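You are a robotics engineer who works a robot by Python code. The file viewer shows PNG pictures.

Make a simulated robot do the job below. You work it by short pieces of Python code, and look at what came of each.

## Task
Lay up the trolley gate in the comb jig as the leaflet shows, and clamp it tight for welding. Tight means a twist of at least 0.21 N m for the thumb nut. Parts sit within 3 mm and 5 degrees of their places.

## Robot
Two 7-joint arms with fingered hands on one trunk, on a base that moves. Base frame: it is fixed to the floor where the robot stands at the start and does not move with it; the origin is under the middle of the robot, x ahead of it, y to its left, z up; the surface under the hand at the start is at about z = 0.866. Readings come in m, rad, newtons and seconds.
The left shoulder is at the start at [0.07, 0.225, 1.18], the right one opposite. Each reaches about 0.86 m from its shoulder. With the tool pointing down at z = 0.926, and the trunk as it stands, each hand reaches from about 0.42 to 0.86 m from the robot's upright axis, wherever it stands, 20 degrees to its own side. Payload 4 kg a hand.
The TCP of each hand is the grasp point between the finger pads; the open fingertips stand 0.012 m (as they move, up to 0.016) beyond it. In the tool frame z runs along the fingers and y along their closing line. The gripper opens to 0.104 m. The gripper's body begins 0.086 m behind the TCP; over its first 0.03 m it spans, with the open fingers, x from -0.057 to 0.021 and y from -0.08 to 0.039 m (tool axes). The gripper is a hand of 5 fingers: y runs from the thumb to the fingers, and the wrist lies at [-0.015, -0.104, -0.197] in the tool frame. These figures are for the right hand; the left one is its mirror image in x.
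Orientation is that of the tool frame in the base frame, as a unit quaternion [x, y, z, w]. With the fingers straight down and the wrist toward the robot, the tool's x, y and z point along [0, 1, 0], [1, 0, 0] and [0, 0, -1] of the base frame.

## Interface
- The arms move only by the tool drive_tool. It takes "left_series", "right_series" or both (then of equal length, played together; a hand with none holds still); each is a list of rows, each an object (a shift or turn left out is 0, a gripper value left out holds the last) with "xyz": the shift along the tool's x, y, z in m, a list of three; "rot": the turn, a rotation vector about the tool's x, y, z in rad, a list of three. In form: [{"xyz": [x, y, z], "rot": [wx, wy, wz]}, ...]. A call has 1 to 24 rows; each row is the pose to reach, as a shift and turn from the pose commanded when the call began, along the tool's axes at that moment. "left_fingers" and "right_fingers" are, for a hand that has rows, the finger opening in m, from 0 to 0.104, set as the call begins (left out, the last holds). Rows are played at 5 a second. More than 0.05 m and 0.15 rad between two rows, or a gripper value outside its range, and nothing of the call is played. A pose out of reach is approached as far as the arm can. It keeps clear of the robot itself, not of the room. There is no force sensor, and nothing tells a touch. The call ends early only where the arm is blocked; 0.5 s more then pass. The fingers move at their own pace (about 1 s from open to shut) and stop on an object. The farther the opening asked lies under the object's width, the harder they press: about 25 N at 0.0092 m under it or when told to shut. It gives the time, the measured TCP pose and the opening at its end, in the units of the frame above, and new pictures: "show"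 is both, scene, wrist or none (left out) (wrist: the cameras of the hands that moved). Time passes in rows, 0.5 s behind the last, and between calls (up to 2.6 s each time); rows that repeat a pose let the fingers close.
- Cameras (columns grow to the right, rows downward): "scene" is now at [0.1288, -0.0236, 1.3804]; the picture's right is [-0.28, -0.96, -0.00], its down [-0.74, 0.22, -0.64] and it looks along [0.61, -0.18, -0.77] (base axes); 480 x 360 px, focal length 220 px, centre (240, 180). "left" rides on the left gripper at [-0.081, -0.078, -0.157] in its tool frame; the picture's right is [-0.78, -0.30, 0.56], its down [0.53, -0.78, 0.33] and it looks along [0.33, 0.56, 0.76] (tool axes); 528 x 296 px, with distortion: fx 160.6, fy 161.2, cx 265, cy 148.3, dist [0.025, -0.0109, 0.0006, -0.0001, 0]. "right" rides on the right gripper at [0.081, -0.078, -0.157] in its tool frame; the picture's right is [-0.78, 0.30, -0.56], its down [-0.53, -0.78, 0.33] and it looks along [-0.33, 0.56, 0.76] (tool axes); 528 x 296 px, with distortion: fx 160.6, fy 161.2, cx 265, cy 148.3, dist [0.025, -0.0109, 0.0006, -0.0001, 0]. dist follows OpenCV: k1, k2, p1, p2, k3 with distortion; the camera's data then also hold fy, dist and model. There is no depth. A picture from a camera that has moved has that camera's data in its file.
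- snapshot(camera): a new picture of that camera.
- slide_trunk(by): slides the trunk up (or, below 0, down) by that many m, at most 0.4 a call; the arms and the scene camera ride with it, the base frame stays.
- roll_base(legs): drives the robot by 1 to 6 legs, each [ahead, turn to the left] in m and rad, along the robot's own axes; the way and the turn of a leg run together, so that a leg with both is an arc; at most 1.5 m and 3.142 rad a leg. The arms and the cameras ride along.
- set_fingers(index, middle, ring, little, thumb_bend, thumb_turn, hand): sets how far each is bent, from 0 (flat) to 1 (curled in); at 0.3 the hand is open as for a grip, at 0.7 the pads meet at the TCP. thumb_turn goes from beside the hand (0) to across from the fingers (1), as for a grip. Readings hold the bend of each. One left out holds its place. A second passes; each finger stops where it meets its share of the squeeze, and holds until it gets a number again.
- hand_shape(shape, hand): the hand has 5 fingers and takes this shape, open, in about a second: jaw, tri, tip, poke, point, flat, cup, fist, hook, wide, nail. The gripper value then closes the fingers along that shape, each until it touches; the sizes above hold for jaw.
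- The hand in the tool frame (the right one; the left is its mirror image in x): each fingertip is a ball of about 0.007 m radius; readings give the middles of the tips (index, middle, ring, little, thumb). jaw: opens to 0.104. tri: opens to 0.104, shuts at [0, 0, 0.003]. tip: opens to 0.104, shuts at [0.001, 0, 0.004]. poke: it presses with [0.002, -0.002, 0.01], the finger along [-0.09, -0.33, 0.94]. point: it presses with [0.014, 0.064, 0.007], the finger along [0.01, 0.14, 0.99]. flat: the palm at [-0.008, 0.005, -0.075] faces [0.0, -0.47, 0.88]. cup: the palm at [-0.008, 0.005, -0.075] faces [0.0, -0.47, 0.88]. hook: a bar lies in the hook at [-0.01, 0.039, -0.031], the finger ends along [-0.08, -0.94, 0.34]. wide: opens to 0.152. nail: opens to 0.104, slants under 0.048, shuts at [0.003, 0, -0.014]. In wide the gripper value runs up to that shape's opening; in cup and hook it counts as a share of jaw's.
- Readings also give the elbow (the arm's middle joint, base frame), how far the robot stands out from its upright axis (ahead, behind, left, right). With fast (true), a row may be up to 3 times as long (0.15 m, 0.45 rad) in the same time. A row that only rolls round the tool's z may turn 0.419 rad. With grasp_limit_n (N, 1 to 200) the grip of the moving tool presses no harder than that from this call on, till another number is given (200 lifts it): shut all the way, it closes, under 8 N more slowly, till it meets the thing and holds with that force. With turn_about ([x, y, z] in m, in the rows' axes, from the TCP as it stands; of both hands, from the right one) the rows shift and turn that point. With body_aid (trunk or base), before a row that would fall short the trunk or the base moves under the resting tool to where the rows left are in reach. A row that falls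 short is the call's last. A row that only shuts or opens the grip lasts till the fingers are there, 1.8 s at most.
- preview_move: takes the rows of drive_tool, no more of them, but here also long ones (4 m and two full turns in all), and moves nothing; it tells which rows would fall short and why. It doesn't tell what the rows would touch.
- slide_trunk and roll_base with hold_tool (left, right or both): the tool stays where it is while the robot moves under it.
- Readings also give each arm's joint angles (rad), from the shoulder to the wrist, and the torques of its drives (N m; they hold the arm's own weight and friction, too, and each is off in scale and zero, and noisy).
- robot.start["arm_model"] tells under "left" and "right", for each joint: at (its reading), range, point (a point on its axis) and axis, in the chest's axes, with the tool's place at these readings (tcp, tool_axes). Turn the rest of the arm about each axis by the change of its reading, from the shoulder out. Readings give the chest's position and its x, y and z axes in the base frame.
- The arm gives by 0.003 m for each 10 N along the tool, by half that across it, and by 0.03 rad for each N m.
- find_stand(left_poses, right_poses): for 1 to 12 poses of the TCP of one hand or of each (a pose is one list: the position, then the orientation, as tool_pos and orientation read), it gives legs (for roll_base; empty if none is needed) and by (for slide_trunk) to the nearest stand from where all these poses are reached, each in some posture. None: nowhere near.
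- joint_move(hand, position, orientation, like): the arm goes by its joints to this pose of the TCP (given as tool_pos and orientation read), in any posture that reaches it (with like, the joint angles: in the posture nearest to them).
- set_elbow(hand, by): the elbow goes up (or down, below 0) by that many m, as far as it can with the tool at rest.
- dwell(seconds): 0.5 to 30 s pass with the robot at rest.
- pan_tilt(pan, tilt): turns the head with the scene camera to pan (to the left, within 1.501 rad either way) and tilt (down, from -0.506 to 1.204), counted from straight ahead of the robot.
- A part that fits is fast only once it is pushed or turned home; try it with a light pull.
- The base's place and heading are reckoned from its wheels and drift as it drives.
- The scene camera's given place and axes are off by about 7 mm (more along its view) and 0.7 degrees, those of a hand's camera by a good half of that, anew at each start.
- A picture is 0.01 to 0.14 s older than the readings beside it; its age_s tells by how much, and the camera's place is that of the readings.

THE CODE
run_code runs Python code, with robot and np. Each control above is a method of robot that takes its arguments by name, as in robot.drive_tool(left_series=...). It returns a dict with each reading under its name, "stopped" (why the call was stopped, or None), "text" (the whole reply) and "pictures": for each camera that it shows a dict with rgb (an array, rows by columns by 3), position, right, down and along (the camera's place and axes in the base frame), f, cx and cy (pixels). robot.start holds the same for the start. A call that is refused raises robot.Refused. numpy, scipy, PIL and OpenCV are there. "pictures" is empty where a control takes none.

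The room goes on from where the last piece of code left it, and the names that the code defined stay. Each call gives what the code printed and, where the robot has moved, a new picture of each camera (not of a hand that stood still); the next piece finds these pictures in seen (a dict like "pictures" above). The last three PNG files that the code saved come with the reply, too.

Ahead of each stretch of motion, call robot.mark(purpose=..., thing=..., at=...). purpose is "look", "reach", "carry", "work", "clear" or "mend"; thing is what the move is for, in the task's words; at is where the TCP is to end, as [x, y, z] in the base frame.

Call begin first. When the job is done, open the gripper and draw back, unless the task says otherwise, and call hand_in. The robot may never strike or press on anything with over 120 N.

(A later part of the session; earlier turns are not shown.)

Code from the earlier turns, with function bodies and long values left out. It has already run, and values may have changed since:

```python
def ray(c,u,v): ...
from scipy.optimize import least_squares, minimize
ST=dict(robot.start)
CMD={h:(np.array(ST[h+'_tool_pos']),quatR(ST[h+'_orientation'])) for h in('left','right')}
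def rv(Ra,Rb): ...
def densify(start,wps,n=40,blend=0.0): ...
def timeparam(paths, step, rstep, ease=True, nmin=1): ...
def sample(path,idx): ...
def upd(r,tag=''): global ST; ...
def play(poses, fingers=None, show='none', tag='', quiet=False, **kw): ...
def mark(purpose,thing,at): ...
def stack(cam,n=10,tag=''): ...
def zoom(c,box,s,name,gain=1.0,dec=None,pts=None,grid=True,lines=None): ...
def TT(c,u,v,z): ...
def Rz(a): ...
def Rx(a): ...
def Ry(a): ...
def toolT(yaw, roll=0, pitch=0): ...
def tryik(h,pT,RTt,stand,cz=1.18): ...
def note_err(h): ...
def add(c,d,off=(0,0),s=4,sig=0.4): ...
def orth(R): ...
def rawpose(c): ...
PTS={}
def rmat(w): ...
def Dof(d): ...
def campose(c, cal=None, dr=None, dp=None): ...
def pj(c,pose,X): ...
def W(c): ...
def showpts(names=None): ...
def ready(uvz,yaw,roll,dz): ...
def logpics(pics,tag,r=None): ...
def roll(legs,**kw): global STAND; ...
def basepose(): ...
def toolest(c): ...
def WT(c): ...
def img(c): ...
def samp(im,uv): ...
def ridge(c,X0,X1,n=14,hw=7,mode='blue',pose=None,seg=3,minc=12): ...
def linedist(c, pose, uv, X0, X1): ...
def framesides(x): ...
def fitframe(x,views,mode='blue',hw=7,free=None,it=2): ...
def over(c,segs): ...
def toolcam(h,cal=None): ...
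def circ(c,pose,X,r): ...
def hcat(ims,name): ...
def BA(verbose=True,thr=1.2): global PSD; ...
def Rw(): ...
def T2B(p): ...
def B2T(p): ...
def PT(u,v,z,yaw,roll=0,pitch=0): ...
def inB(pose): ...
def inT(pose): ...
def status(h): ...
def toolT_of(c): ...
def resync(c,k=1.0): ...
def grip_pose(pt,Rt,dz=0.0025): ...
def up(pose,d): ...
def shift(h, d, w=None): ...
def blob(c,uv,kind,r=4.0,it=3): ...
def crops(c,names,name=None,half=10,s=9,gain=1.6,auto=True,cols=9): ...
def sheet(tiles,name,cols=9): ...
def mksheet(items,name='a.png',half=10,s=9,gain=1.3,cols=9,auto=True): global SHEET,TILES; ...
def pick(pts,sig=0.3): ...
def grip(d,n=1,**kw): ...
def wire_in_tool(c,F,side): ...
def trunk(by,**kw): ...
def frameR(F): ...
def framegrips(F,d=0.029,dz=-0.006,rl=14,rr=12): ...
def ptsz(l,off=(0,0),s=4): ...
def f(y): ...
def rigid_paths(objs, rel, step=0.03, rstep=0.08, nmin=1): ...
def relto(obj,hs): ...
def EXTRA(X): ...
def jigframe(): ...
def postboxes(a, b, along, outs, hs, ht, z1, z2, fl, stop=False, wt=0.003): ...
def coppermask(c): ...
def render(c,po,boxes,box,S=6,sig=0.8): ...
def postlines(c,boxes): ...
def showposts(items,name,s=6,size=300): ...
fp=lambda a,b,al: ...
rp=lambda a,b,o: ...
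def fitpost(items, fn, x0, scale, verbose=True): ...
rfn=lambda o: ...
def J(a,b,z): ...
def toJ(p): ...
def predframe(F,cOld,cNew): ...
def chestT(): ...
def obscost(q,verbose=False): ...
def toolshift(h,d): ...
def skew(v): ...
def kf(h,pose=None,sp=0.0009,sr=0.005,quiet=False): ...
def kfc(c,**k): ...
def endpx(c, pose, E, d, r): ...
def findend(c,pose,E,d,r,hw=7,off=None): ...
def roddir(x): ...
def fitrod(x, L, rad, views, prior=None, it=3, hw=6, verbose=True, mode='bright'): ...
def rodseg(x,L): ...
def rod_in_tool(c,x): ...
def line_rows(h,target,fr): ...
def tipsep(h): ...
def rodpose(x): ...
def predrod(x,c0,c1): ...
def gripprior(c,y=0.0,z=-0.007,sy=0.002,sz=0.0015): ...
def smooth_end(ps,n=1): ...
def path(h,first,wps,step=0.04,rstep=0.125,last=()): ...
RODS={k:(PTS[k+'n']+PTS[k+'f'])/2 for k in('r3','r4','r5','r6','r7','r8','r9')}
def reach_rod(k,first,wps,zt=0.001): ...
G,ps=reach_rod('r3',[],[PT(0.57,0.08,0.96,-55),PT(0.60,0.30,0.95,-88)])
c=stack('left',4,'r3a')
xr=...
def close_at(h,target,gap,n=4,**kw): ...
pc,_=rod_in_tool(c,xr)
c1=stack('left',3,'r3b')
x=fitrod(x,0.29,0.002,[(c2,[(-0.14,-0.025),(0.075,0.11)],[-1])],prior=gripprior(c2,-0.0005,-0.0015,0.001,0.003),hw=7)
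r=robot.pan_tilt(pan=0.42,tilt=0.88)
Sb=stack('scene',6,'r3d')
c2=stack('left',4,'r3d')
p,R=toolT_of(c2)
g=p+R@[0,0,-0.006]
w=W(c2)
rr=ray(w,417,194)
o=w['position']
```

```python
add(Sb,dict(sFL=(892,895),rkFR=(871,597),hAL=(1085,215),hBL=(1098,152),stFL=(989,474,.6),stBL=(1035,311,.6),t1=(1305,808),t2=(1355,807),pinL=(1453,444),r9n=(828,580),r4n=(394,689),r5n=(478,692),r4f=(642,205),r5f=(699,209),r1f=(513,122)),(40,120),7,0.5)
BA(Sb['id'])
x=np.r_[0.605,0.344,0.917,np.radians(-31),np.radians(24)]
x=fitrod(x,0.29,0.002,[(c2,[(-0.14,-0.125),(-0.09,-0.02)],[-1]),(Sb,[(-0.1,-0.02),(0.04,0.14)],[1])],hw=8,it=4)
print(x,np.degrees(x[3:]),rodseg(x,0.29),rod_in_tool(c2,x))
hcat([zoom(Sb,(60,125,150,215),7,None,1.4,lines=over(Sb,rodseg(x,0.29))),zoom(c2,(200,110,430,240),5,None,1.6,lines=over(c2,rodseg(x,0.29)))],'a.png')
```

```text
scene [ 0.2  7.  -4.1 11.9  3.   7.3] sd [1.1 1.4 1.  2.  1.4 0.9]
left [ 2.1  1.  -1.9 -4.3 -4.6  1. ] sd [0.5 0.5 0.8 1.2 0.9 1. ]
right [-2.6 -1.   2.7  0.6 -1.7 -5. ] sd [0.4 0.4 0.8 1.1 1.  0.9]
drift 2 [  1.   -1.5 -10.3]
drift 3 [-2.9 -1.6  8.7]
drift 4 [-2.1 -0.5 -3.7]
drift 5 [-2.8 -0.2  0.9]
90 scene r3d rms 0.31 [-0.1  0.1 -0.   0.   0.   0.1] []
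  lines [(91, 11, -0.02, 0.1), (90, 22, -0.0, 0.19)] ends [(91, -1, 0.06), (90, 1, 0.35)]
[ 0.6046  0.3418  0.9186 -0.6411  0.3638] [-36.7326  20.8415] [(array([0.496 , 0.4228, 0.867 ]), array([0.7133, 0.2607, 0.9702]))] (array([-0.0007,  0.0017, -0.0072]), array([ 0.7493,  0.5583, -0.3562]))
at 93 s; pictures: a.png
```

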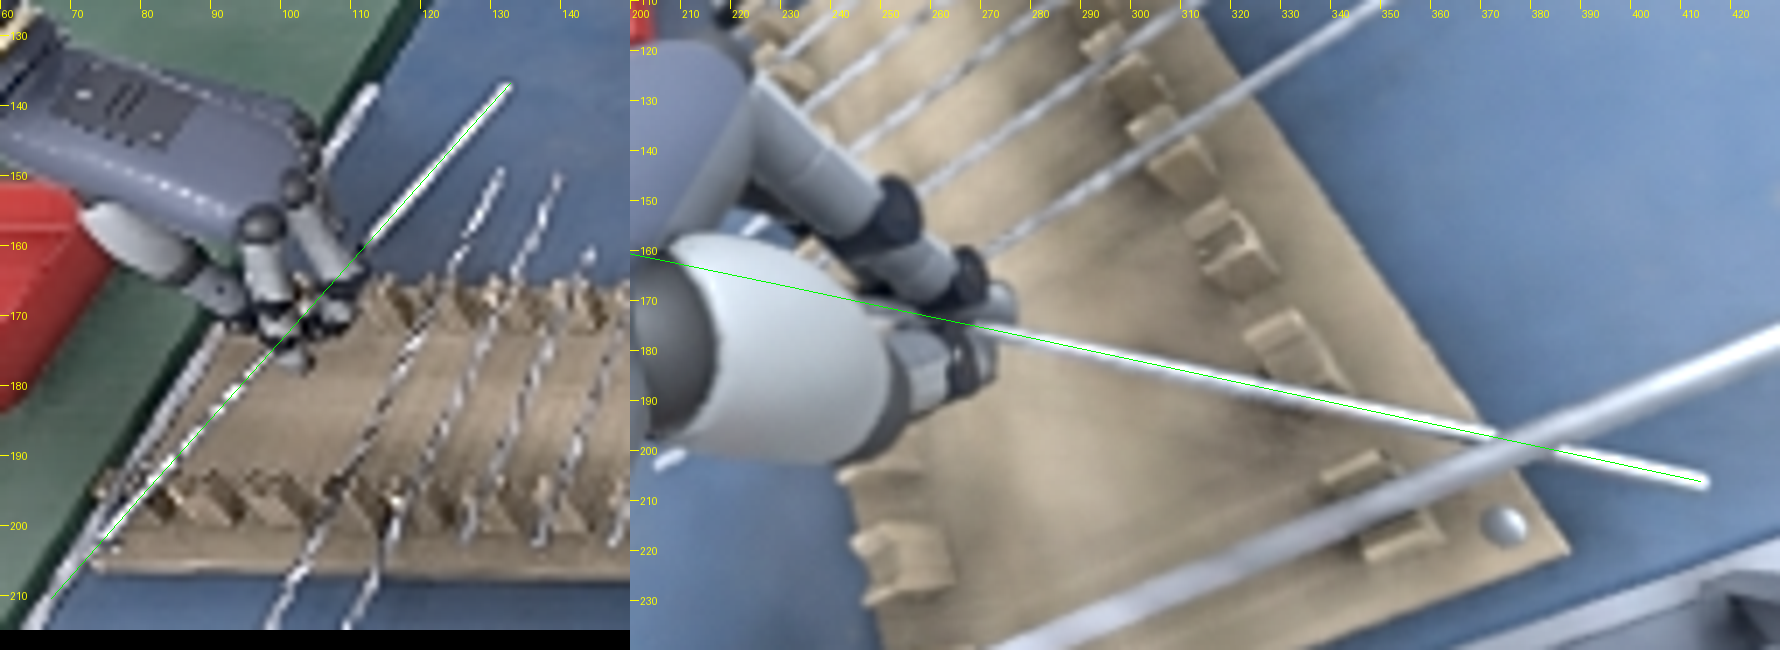

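```python
mark('mend','long rod',T2B([0.606,0.352,0.872]))
p0,R0_=inT(CMD['left'])
ps=[inB((p0+(np.array([0.606,0.352,0.872])-p0)*f,toolT(-90.25-26*f))) for f in(0.12,0.3,0.5,0.7,0.88,1.0)]
r=play({'left':ps},tag='r3e')
r=grip({'left':0.016})
c=stack('left',3,'r3e');Sb=stack('scene',4,'r3e')
x=np.r_[0.605,0.352,0.877,np.radians(-28),np.radians(9)]
x=fitrod(x,0.29,0.002,[(c,[(-0.14,-0.125),(-0.06,-0.025)],[-1]),(Sb,[(-0.06,-0.03),(0.1,0.14)],[1])],hw=8,it=4)
print(x,np.degrees(x[3:]),rodseg(x,0.29),rod_in_tool(c,x))
hcat([zoom(Sb,(60,125,150,215),7,None,1.4,lines=over(Sb,rodseg(x,0.29))),zoom(c,(200,90,430,220),5,None,1.6,lines=over(c,rodseg(x,0.29)))],'a.png')
```

```text
L t=95.2 T=[0.6068 0.3501 0.8706] err_mm=[ 0.8 -1.9 -1.4] rot=[0. 0. 0.] gap=0.0 q=[0.969, 1.312, -1.342, 0.756, 2.227, -1.649, -2.313] tq=[9.13, 10.82, 3.54, -0.64, 0.75, -0.32, -0.1]
L t=96.7 T=[0.6062 0.3535 0.8715] err_mm=[ 0.2  1.5 -0.5] rot=[0. 0. 0.] gap=0.0161 q=[0.969, 1.312, -1.342, 0.747, 2.227, -1.653, -2.318] tq=[9.24, 7.91, 3.68, 0.43, 1.55, -0.67, -0.1]
   tips [[-9.2, 15.0, 3.4], [8.6, 13.3, 3.6], [-0.3, -15.0, 2.9]] [0.64, 0.66, 0.96, 0.96, 0.64, 1.0]
  lines [(92, 7, -0.03, 0.23), (93, 8, 0.06, 0.35)] ends [(92, -1, -0.06), (93, 1, -0.11)]
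[ 0.5915  0.343   0.8405 -0.4392  0.4962] [-25.1652  28.4299] [(array([0.4761, 0.3972, 0.7714]), array([0.7069, 0.2888, 0.9095]))] (array([-0.009 ,  0.0156,  0.0306]), array([ 0.8793, -0.0161, -0.4761]))
at 97 s; pictures: scene, left, a.png
```

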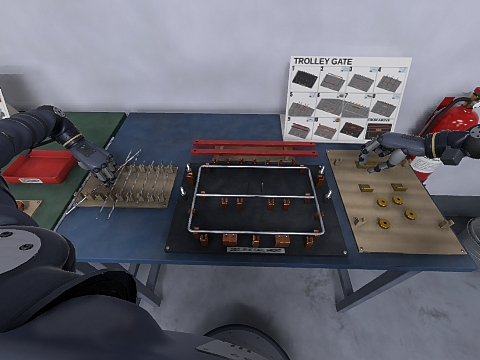

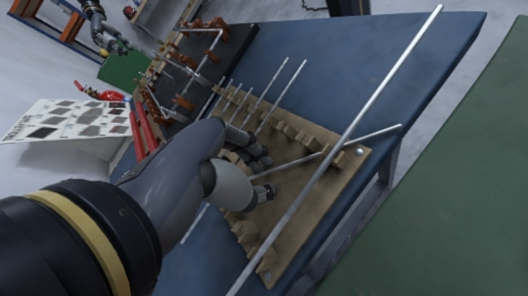

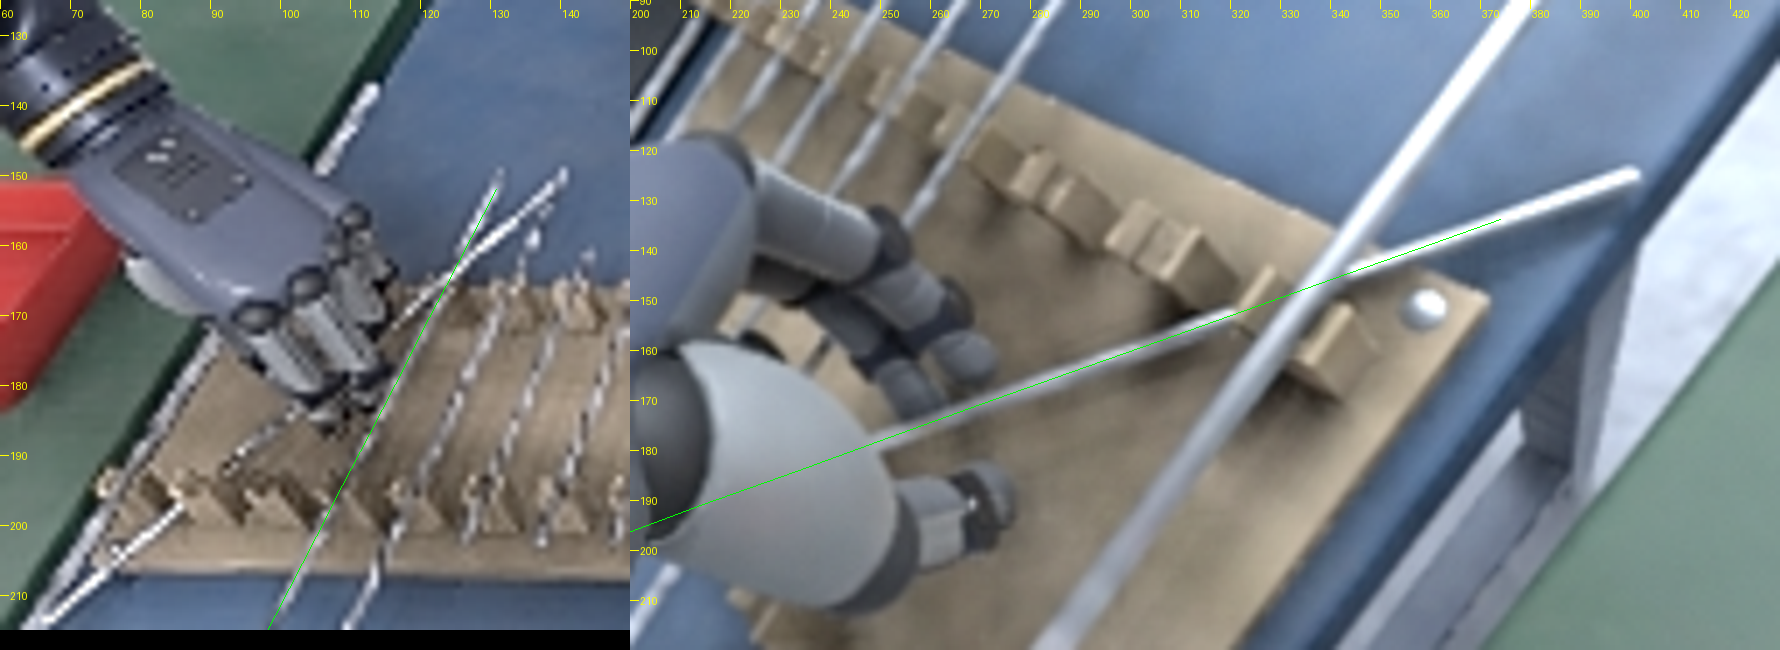

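```python
def rod_from_ends(obsA,obsB,L):
    def f(y):
        a,b=rodseg(y,L)[0];r=[(pj(c_,campose(c_),a)[0]-uv) for c_,uv in obsA]+[(pj(c_,campose(c_),b)[0]-uv) for c_,uv in obsB]
        return np.concatenate(r)
    r=least_squares(f,x0_,x_scale=[.001]*3+[.005]*2);print(r.fun.round(1));return r.x
x0_=np.r_[0.605,0.352,0.877,np.radians(-30),np.radians(9)]
x=rod_from_ends([(c,(401,125)),(Sb,(66,214))],[(Sb,(140.5,149.7))],0.29)
x=fitrod(x,0.29,0.002,[(c,[(-0.14,-0.115),(-0.06,-0.0)],[-1]),(Sb,[(-0.125,-0.1),(0.06,0.075),(0.12,0.14)],[1])],hw=6,it=3)
print(x,np.degrees(x[3:]),rodseg(x,0.29),rod_in_tool(c,x))
hcat([zoom(Sb,(60,135,150,225),7,None,1.4,lines=over(Sb,rodseg(x,0.29))),zoom(c,(200,90,430,220),5,None,1.6,lines=over(c,rodseg(x,0.29)))],'a.png')
```

```text
[-0.1  0.1 -0.3  0.2 -0.   0. ]
  lines [(92, 6, -0.01, 0.89), (93, 9, 0.02, 0.28)] ends [(92, -1, -0.05), (93, 1, -0.33)]
[ 0.5996  0.3426  0.8853 -0.6879  0.2172] [-39.4159  12.4442] [(array([0.4902, 0.4325, 0.854 ]), array([0.709 , 0.2527, 0.9165]))] (array([-0.0015,  0.0124, -0.0143]), array([ 0.9507,  0.2229, -0.2154]))
at 97 s; pictures: a.png
```

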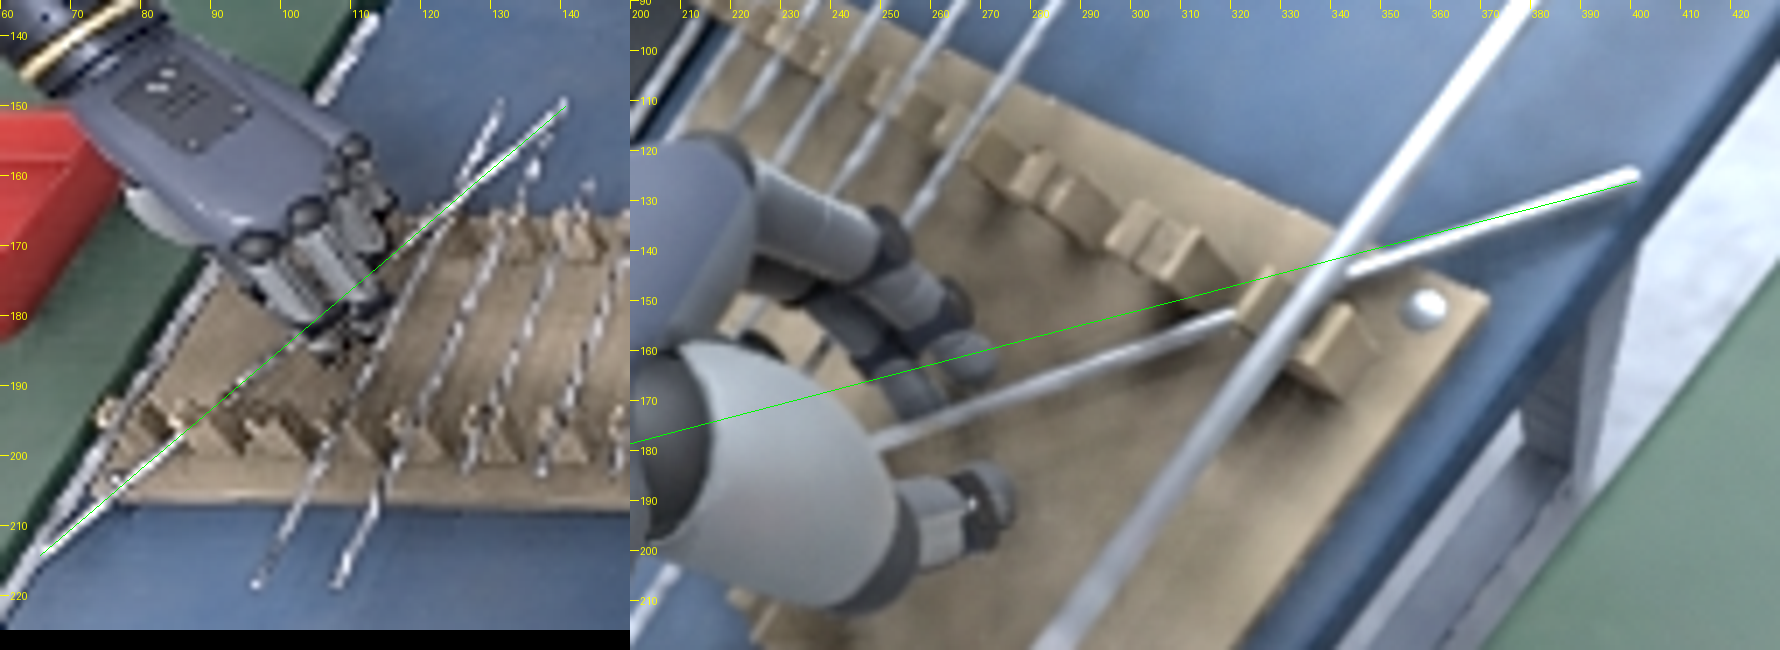

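```python
uvl=np.array([(250,178),(290,163.6),(320,152.7),(348,143.4),(395,126.7)])
def f(y):
    a,b=rodseg(y,0.29)[0]
    return np.r_[pj(c,campose(c),a)[0]-(401,125),pj(Sb,campose(Sb),a)[0]-(66,214),pj(Sb,campose(Sb),b)[0]-(140.5,149.7),linedist(c,campose(c),uvl,a,b)]
r=least_squares(f,x0_,x_scale=[.001]*3+[.005]*2);x=r.x;print(r.fun.round(1))
print(x,np.degrees(x[3:]),rodseg(x,0.29),rod_in_tool(c,x))
hcat([zoom(Sb,(60,135,150,225),7,None,1.4,lines=over(Sb,rodseg(x,0.29))),zoom(c,(170,90,430,220),5,None,1.6,lines=over(c,rodseg(x,0.29)))],'a.png')
```

```text
[-0.4 -0.1 -0.5 -0.1 -0.8  0.8 -0.3 -0.   0.3 -0.1  0.2]
[ 0.6078  0.3497  0.8785 -0.6107  0.1514] [-34.9889   8.6735] [(array([0.4904, 0.4319, 0.8566]), array([0.7253, 0.2675, 0.9004]))] (array([ 0.0027,  0.0024, -0.0075]), array([ 0.977 ,  0.1507, -0.1507]))
at 97 s; pictures: a.png
```

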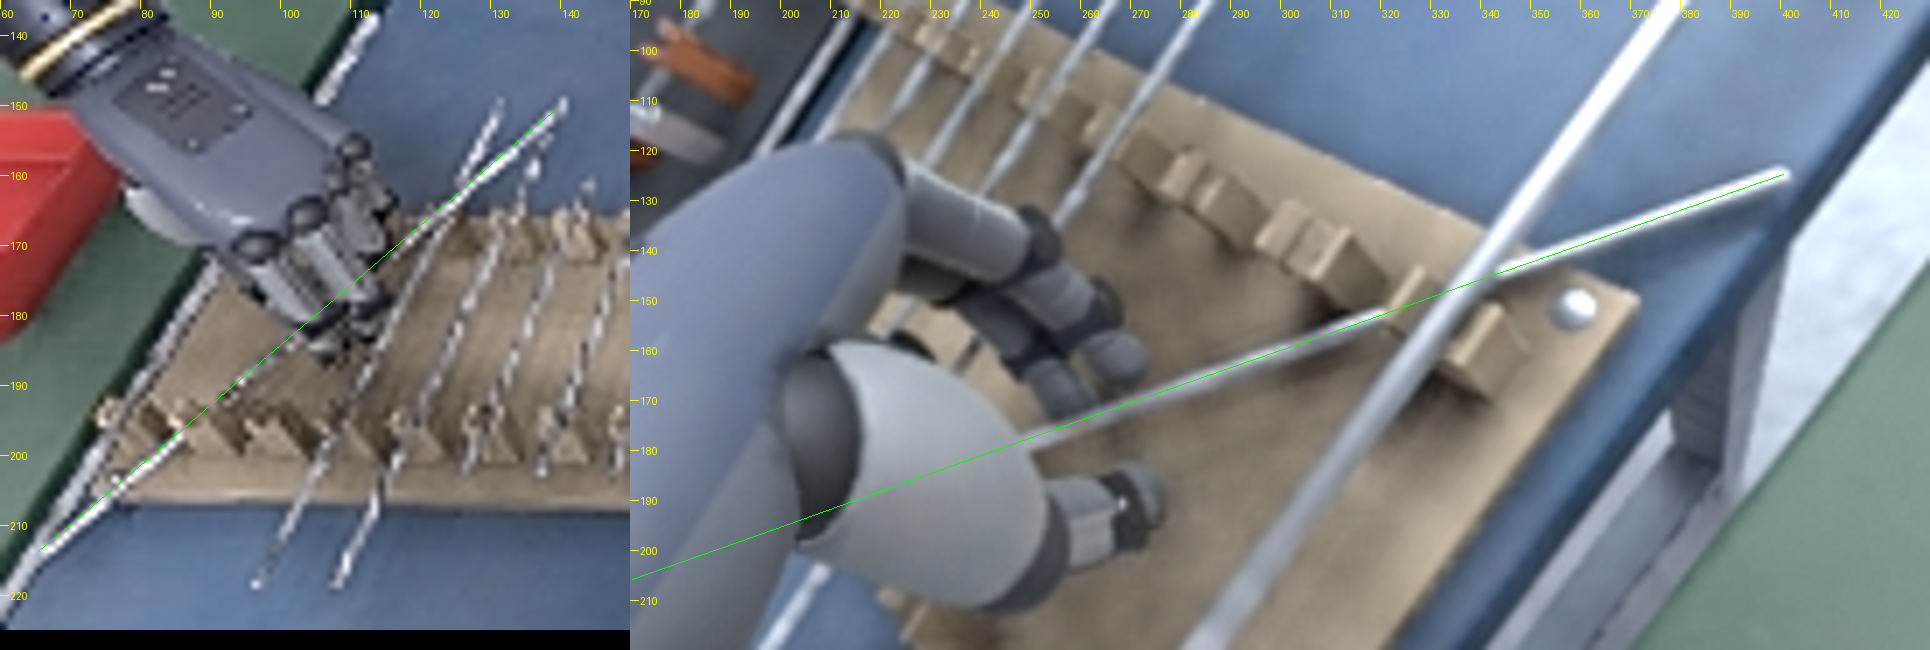

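```python
kfc(c,sp=0.0015)
XR3=x.copy()
def rodgrip(x,pt,roll=0):
    o,R=rodpose(x);Rt=R@toolT(-90,roll);return (o-Rt@np.array(pt),Rt)
NAILPT=[-0.0035,0,-0.0100]
G=rodgrip(XR3,NAILPT)
mark('mend','long rod',T2B(G[0]))
p0,R0_=inT(CMD['left']);a=np.array([0.6078,0.3497,p0[2]])
ps=[inB((a+[0,0,0.001],toolT(-121))),inB((a+[0,0,0.008],toolT(-124))),inB((a+[0,0,0.024],toolT(-125))),inB(up(G,0.042))]
r=play({'left':ps},tag='r3f')
upd(robot.hand_shape(shape='nail',hand='left'))
r=grip({'left':0.013})
r=play({'left':[inB(up(G,z)) for z in(0.033,0.02,0.009,0.003,0)]},tag='r3g')
c=stack('left',5,'r3g');Sb=stack('scene',4,'r3g');kfc(c);print(rod_in_tool(c,XR3),ST['left_fingertips'])
hcat([zoom(Sb,(60,135,150,225),7,None,1.4,lines=over(Sb,rodseg(XR3,0.29))),zoom(c,(200,100,400,220),6,None,1.8,lines=over(c,rodseg(XR3,0.29)))],'a.png')
```

```text
left kf z [ 0.5  1.  -1. ] [-0.2  0.1  0.5] d [ 0.1  0.2 -0.2] [-0.1  0.   0. ]
Traceback (most recent call last):
  File "code74", line 11, in <module>
    r=play({'left':ps},tag='r3f')
  File "code6", line 67, in play
    r=robot.drive_tool(**a)
Refused: row 4 steps farther than a row can; nothing moved
at 97 s; pictures: scene
```

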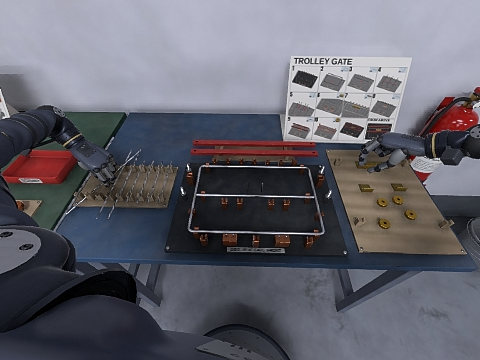

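```python
ps=[inB((a+[0,0,0.001],toolT(-121))),inB((a+[0,0,0.008],toolT(-124))),inB((a+[0,0,0.024],toolT(-125)@rmat(0.5*rv(toolT(-125),G[1])))),inB(up(G,0.042))]
r=play({'left':ps},tag='r3f')
upd(robot.hand_shape(shape='nail',hand='left'))
r=grip({'left':0.013})
r=play({'left':[inB(up(G,z)) for z in(0.033,0.02,0.009,0.003,0)]},tag='r3g')
c=stack('left',5,'r3g');Sb=stack('scene',4,'r3g');kfc(c);print(rod_in_tool(c,XR3),ST['left_fingertips'])
hcat([zoom(Sb,(60,135,150,225),7,None,1.4,lines=over(Sb,rodseg(XR3,0.29))),zoom(c,(200,100,400,220),6,None,1.8,lines=over(c,rodseg(XR3,0.29)))],'a.png')
```

```text
L t=98.0 T=[0.612  0.346  0.9091] err_mm=[ 0.1 -0.8 -2.1] rot=[-0.    -0.003  0.002] gap=0.0166 q=[0.995, 1.396, -1.285, 0.867, 2.227, -1.676, -2.449] tq=[8.33, 9.43, 4.17, -0.37, 1.07, -0.54, -0.08]
L t=101.4 T=[0.6118 0.3464 0.9088] err_mm=[-0.1 -0.5 -2.4] rot=[0.    0.001 0.002] gap=0.0136 q=[0.995, 1.396, -1.286, 0.866, 2.227, -1.677, -2.449] tq=[8.77, 9.92, 4.09, -0.45, 0.95, -0.47, -0.06]
   tips [[-2.6, 13.0, -14.4], [8.8, -3.9, -47.3], [-2.4, -14.2, -15.4]] [0.73, 0.93, 0.95, 0.96, 0.5, 1.0]
L t=102.7 T=[0.613  0.3466 0.8686] err_mm=[ 1.1 -0.2 -0.6] rot=[0.    0.001 0.002] gap=0.0139 q=[0.916, 1.33, -1.293, 0.777, 2.253, -1.63, -2.524] tq=[9.58, 10.52, 3.94, -0.94, 0.86, -0.57, -0.02]
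left kf z [ 1.5 -0.6 -0.8] [-1.2 -0.3  2.4] d [ 0.6 -0.2 -0.3] [-0.2 -0.1  0. ]
(array([-0.005 ,  0.0004, -0.0111]), array([1.    , 0.0025, 0.0009])) [[-0.0025, 0.014, -0.0138], [0.0088, -0.0039, -0.0473], [0.0252, -0.0068, -0.0551], [0.0359, -0.0075, -0.0619], [-0.0019, -0.0133, -0.015]]
at 103 s; pictures: scene, left, a.png
```

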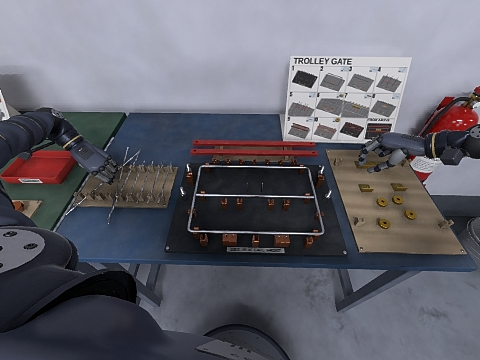

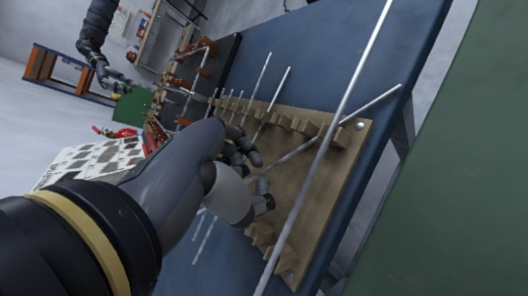

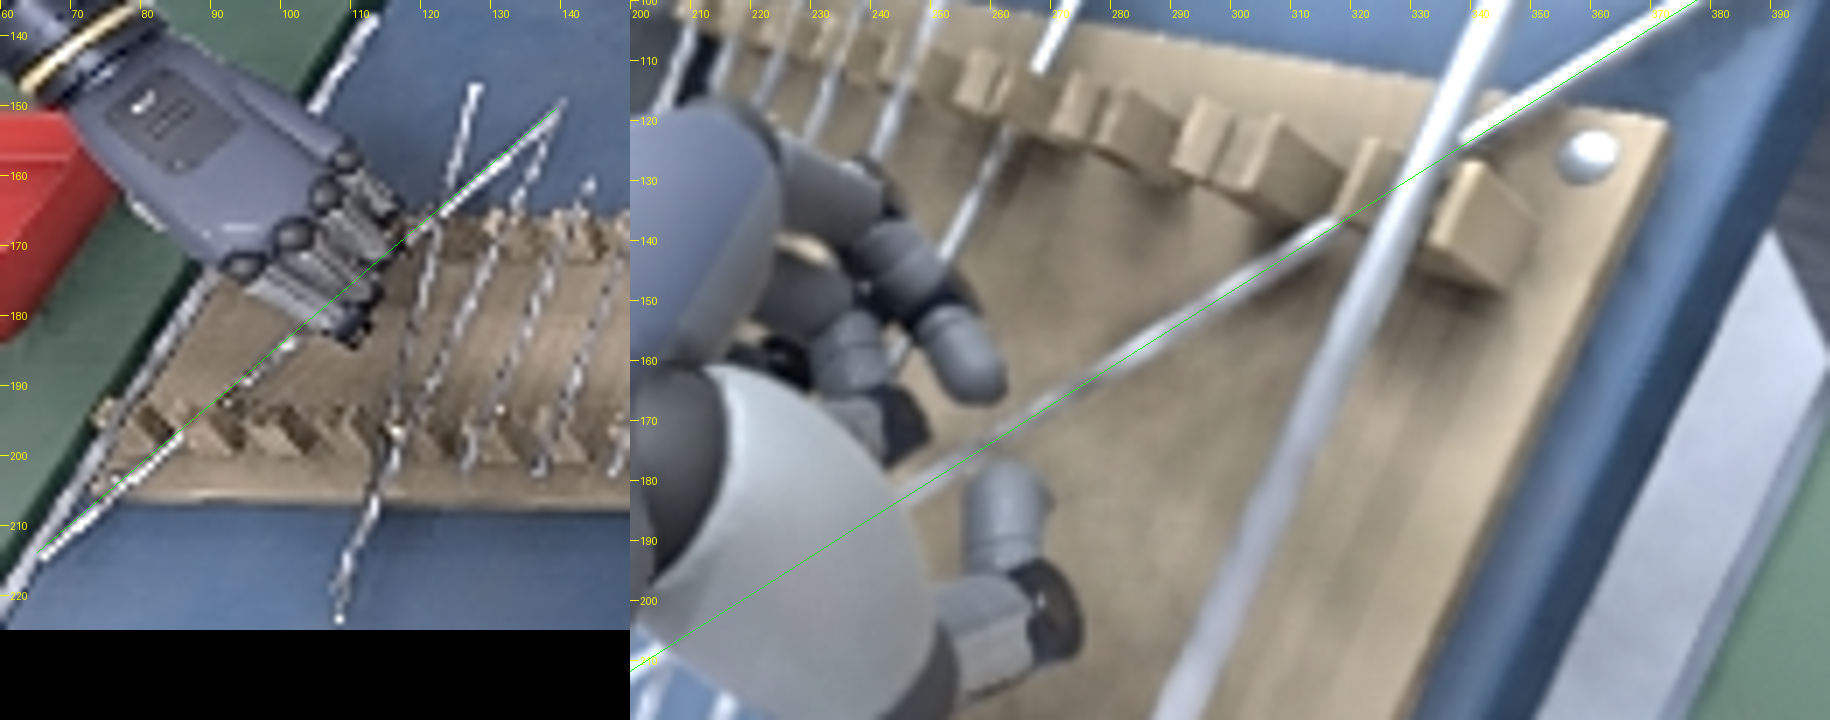

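```python
r=close_at('left',toolshift('left',[-0.002,0.0003,-0.001]),0.0,n=6,grasp_limit_n=5)
c=stack('left',5,'r3h');Sb=stack('scene',4,'r3h');print(rod_in_tool(c,XR3))
hcat([zoom(Sb,(60,135,150,235),7,None,1.4,lines=over(Sb,rodseg(XR3,0.29))),zoom(c,(220,130,330,220),9,None,2.2,lines=over(c,rodseg(XR3,0.29)))],'a.png')
```

```text
L t=104.4 T=[0.6103 0.3483 0.8701] err_mm=[-0.3  0.8  0.6] rot=[ 0.    -0.001  0.002] gap=0.0002 q=[0.913, 1.339, -1.293, 0.791, 2.257, -1.627, -2.52] tq=[8.54, 12.02, 3.7, -0.8, 0.7, -0.14, -0.05]
sep 0.0099 [[-3.5, 7.3, -12.7], [9.3, -3.5, -51.4], [-3.4, -8.0, -15.5]]
(array([-0.0021,  0.0002, -0.0092]), array([1.    , 0.0031, 0.0012]))
at 104 s; pictures: scene, left, a.png
```

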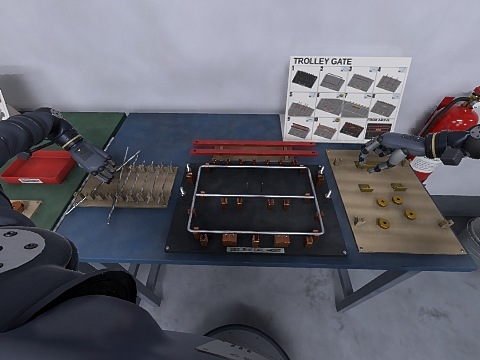

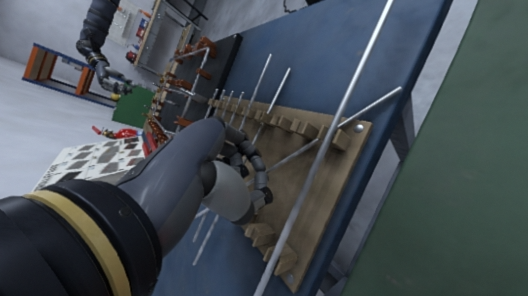

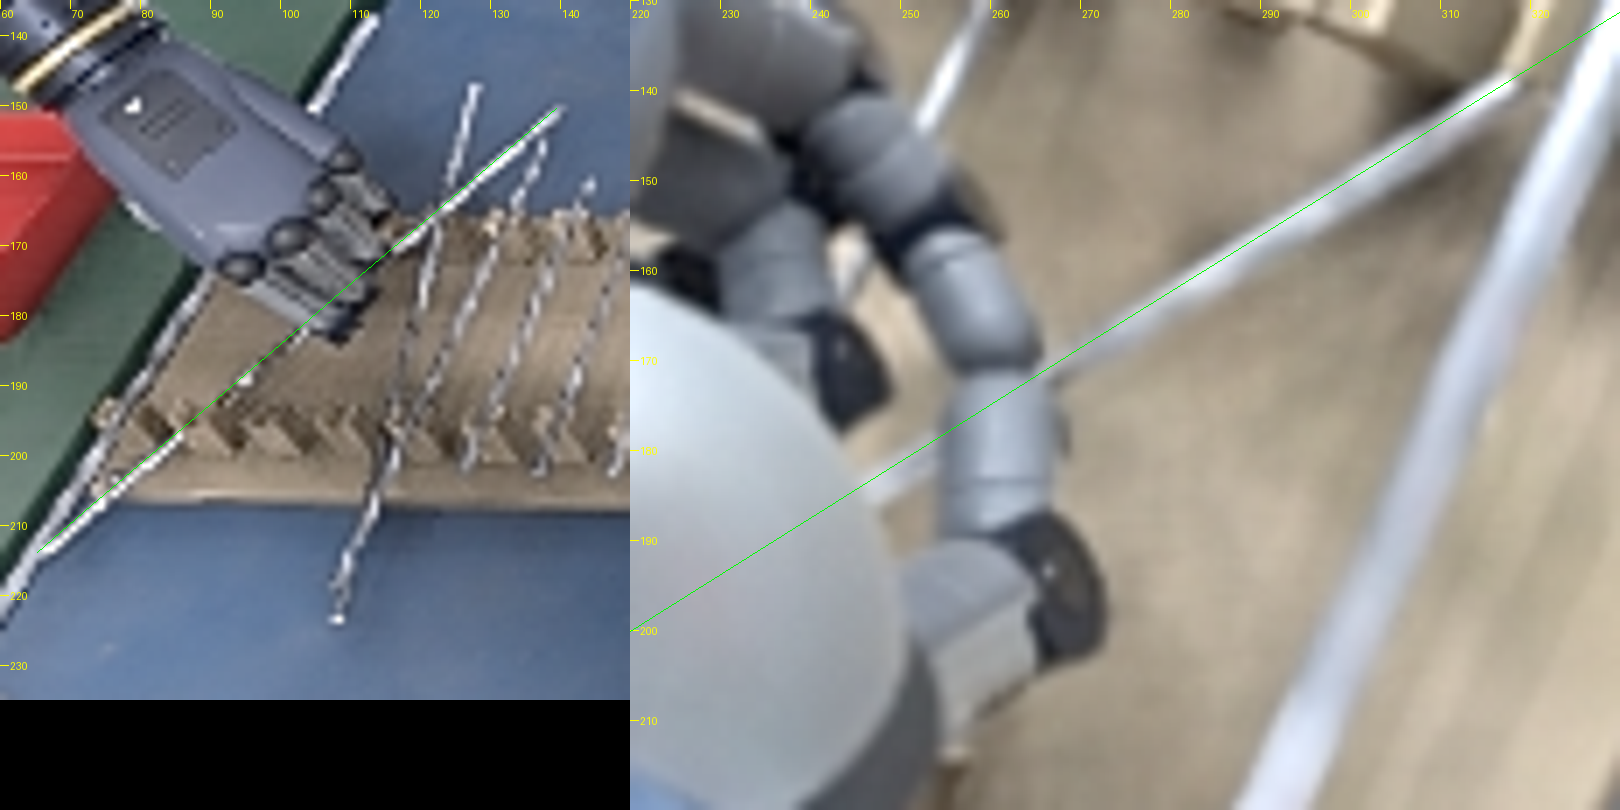

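```python
r=play({'left':[shift('left',[0,0,z]) for z in(0.002,0.006,0.009)]},tag='r3i')
c1=stack('left',5,'r3i');Sb=stack('scene',4,'r3i');xp=predrod(XR3,c,c1)
print(ST['left_fingertips'])
hcat([zoom(Sb,(60,135,150,235),7,None,1.4,lines=over(Sb,rodseg(xp,0.29))),zoom(c1,(220,80,410,220),6,None,2.0,lines=over(c1,rodseg(xp,0.29)+rodseg(XR3,0.29)))],'a.png')
```

```text
L t=105.5 T=[0.6095 0.3467 0.878 ] err_mm=[-1.1 -0.8 -0.5] rot=[ 0.    -0.001  0.004] gap=0.0002 q=[0.923, 1.356, -1.285, 0.812, 2.25, -1.635, -2.506] tq=[8.74, 10.57, 3.87, -0.91, 0.95, -0.51, -0.1]
[[-0.0037, 0.0052, -0.0142], [0.0089, -0.0033, -0.0575], [0.0247, -0.0046, -0.0631], [0.0374, -0.0056, -0.0692], [-0.0015, -0.0065, -0.0167]]
at 106 s; pictures: scene, left, a.png
```

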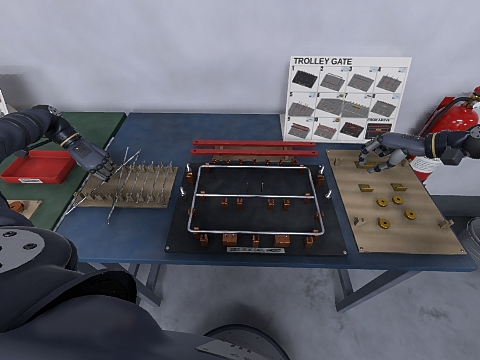

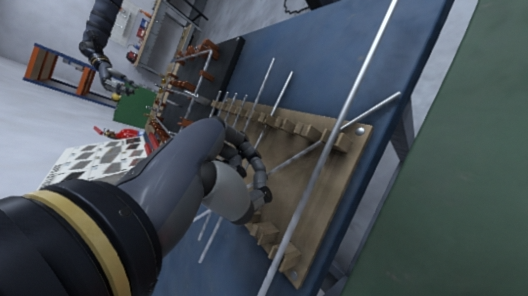

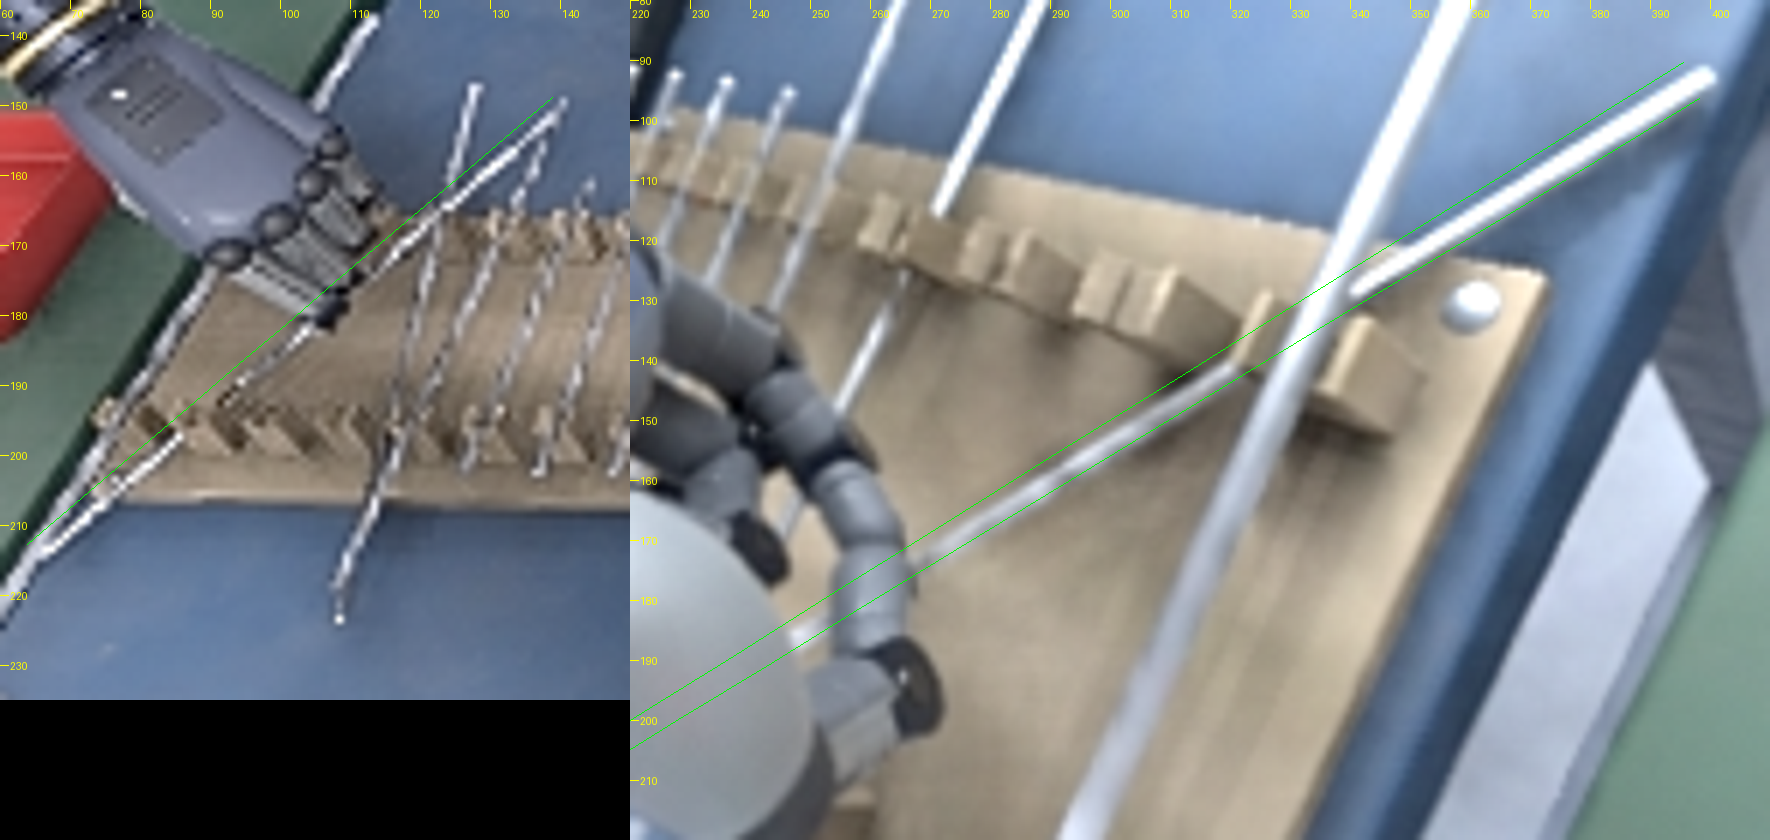

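```python
kfc(c1)
r=play({'left':[shift('left',[0,0,z]) for z in(0.008,0.025,0.042,0.048)]},tag='r3j')
upd(robot.hand_shape(shape='tri',hand='left'))
r=grip({'left':0.012})
c=stack('left',5,'r3k');Sb=stack('scene',6,'r3k')
zoom(c,(200,40,440,260),6,'a.png',1.6,lines=over(c,rodseg(XR3,0.29)));zoom(Sb,(50,125,170,235),9,'b.png',1.4)
```

```text
left kf z [-0.8 -1.1 -0.4] [-0.8 -0.7  3.2] d [-0.2 -0.4 -0.1] [-0.1 -0.1  0.3]
L t=106.7 T=[0.6096 0.3466 0.9262] err_mm=[-0.8 -0.6 -0.2] rot=[ 0.    -0.001  0.004] gap=0.0002 q=[0.991, 1.422, -1.232, 0.904, 2.206, -1.705, -2.412] tq=[8.07, 10.29, 4.33, -0.21, 1.05, -0.39, -0.05]
L t=110.3 T=[0.6094 0.3467 0.9259] err_mm=[-0.9 -0.5 -0.5] rot=[ 0.    -0.001  0.004] gap=0.0114 q=[0.991, 1.422, -1.232, 0.902, 2.206, -1.705, -2.414] tq=[8.38, 10.02, 4.28, -0.27, 0.98, -0.45, -0.04]
   tips [[-8.9, 12.7, 3.9], [8.8, 13.1, 4.1], [0.0, -14.2, 3.1]] [0.66, 0.66, 0.95, 0.96, 0.66, 1.0]
at 110 s; pictures: scene, left, a.png, b.png
```

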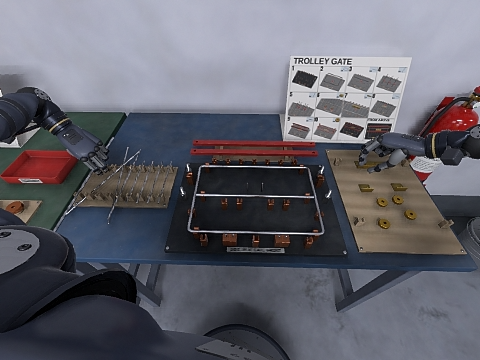

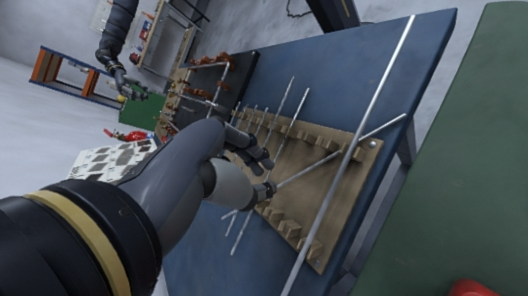

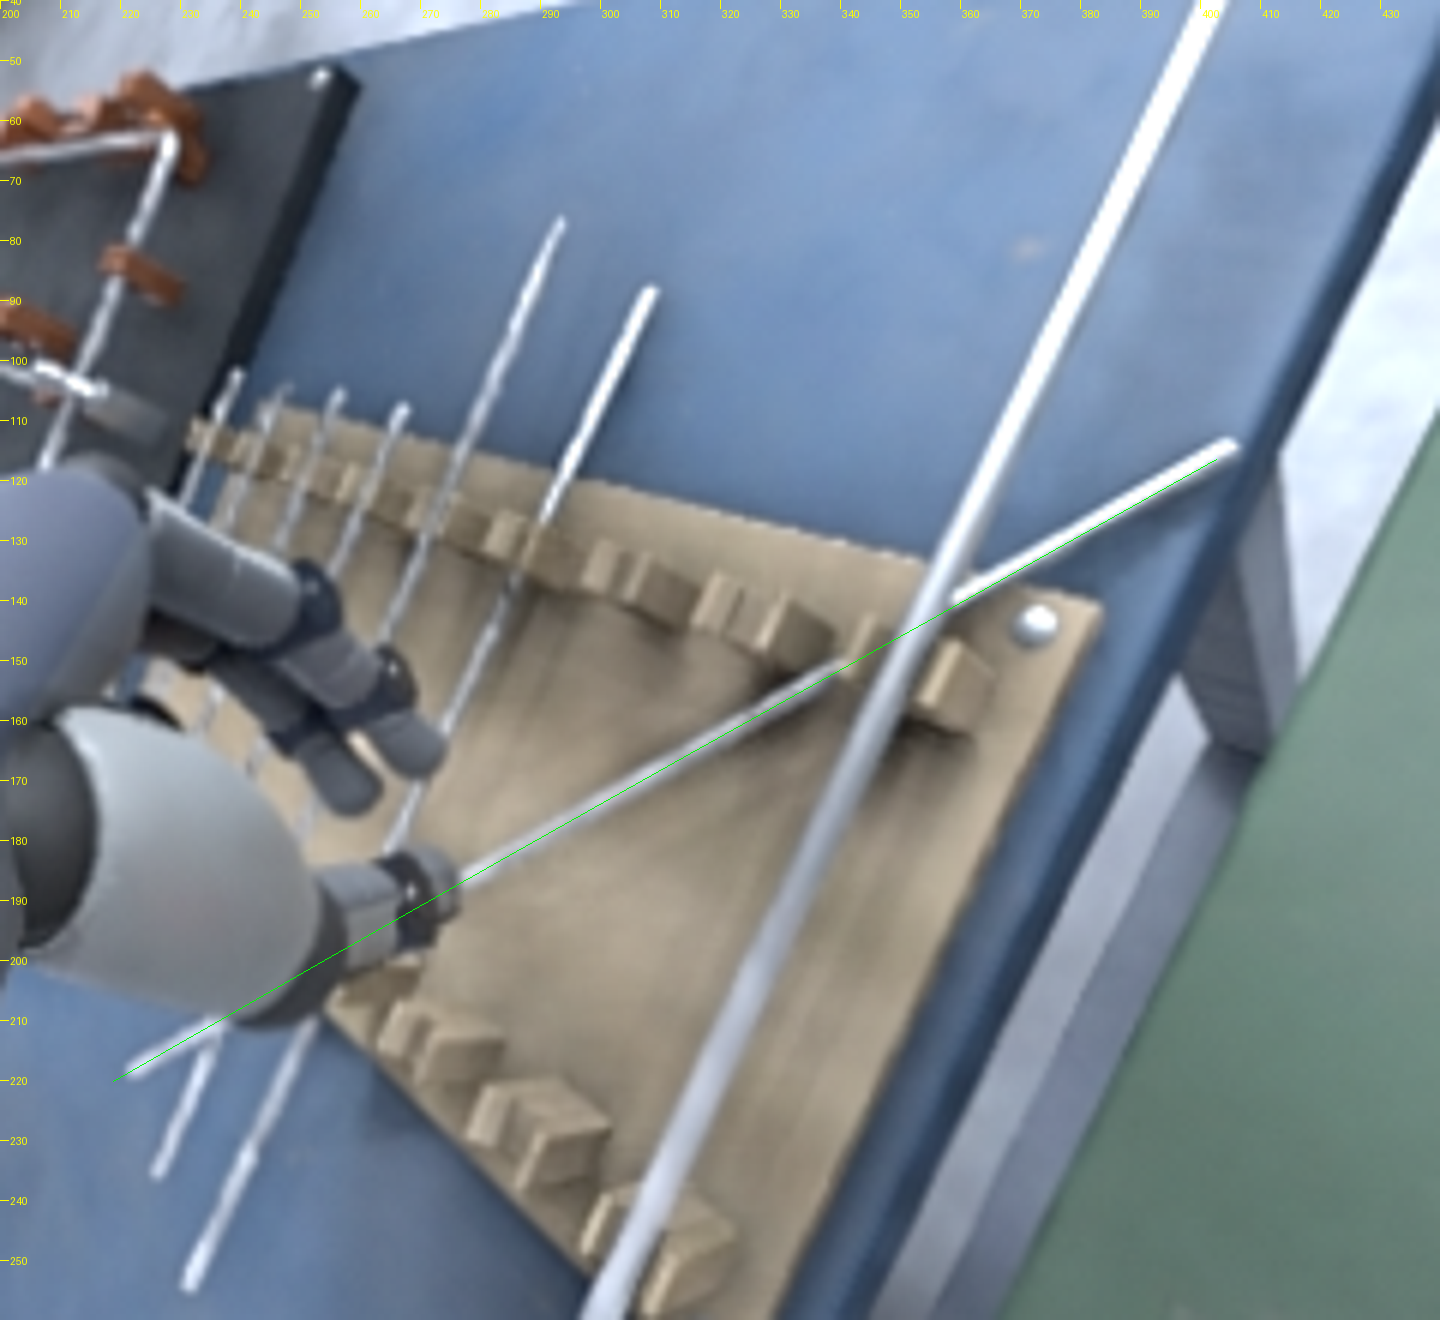

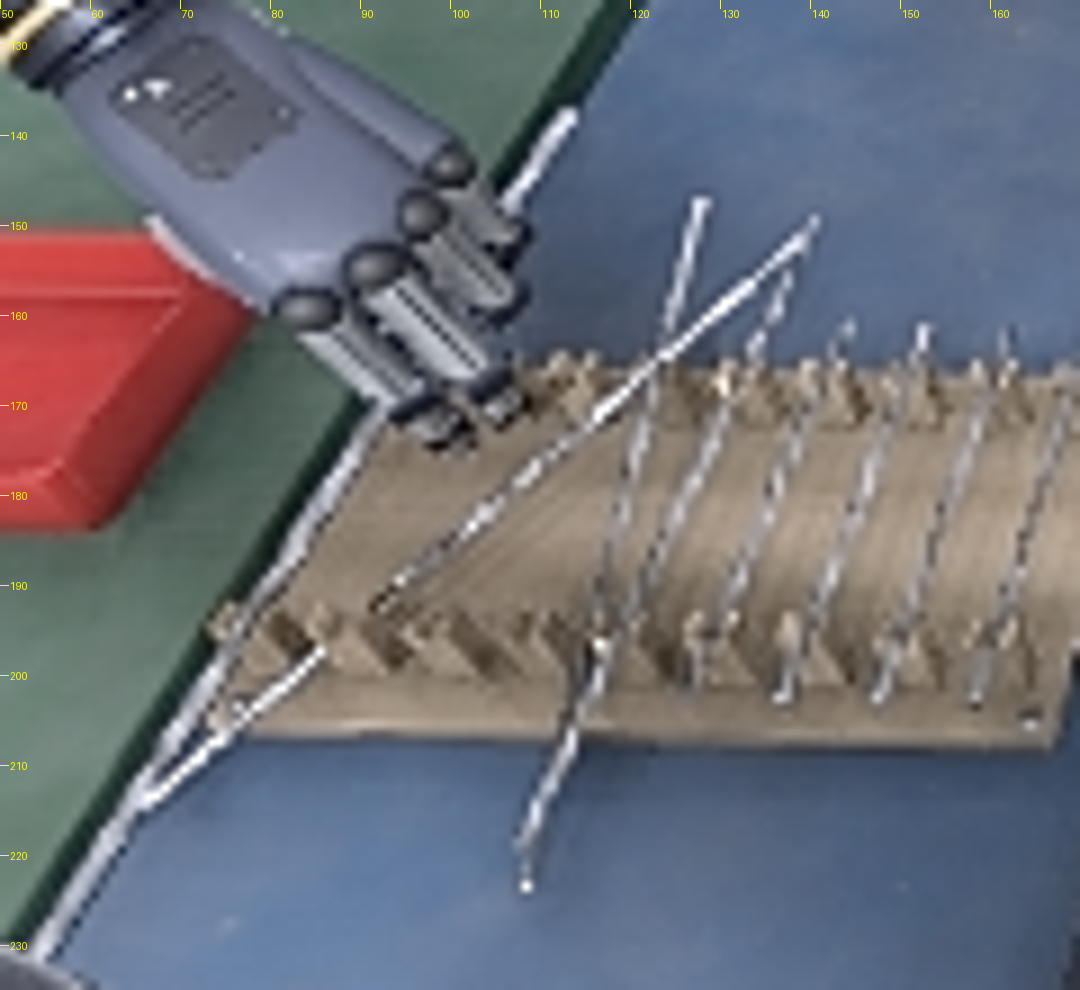

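```python
import time, inspect
cL=stack('left',8);cS=stack('scene',8);cR=stack('right',8)
zoom(cL,(0,0,528,296),3,'l.png',dec=None,lines=over(cL,rodseg(XR3,0.29)))
zoom(cS,(0,60,480,330),3,'s.png')
zoom(cR,(0,0,528,296),3,'r.png')
status('left');status('right');print(XR3);print(ST['left_fingertips'],ST['left_bend'])
```

```text
L t=110.3 T=[0.6094 0.3467 0.9259] err_mm=[-0.9 -0.5 -0.5] rot=[ 0.    -0.001  0.004] gap=0.0114 q=[0.991, 1.422, -1.232, 0.902, 2.206, -1.705, -2.414] tq=[8.38, 10.02, 4.28, -0.27, 0.98, -0.45, -0.04]
R t=110.3 T=[ 0.5925 -0.4482  0.9756] err_mm=[-0.8  0.3 -0.5] rot=[-0.001  0.006  0.003] gap=0.013 q=[1.239, 0.576, -1.218, 1.031, 2.049, -1.035, -0.845] tq=[18.75, 1.66, 7.57, 3.66, 0.79, 0.27, 0.08]
[ 0.6078  0.3497  0.8785 -0.6107  0.1514]
[[-0.0089, 0.0127, 0.0039], [0.0088, 0.0131, 0.0041], [0.0249, -0.0065, -0.0557], [0.0368, -0.008, -0.0612], [0.0, -0.0142, 0.0031]] [0.66, 0.66, 0.95, 0.96, 0.66, 1.0]
at 110 s; pictures: l.png, s.png, r.png
```

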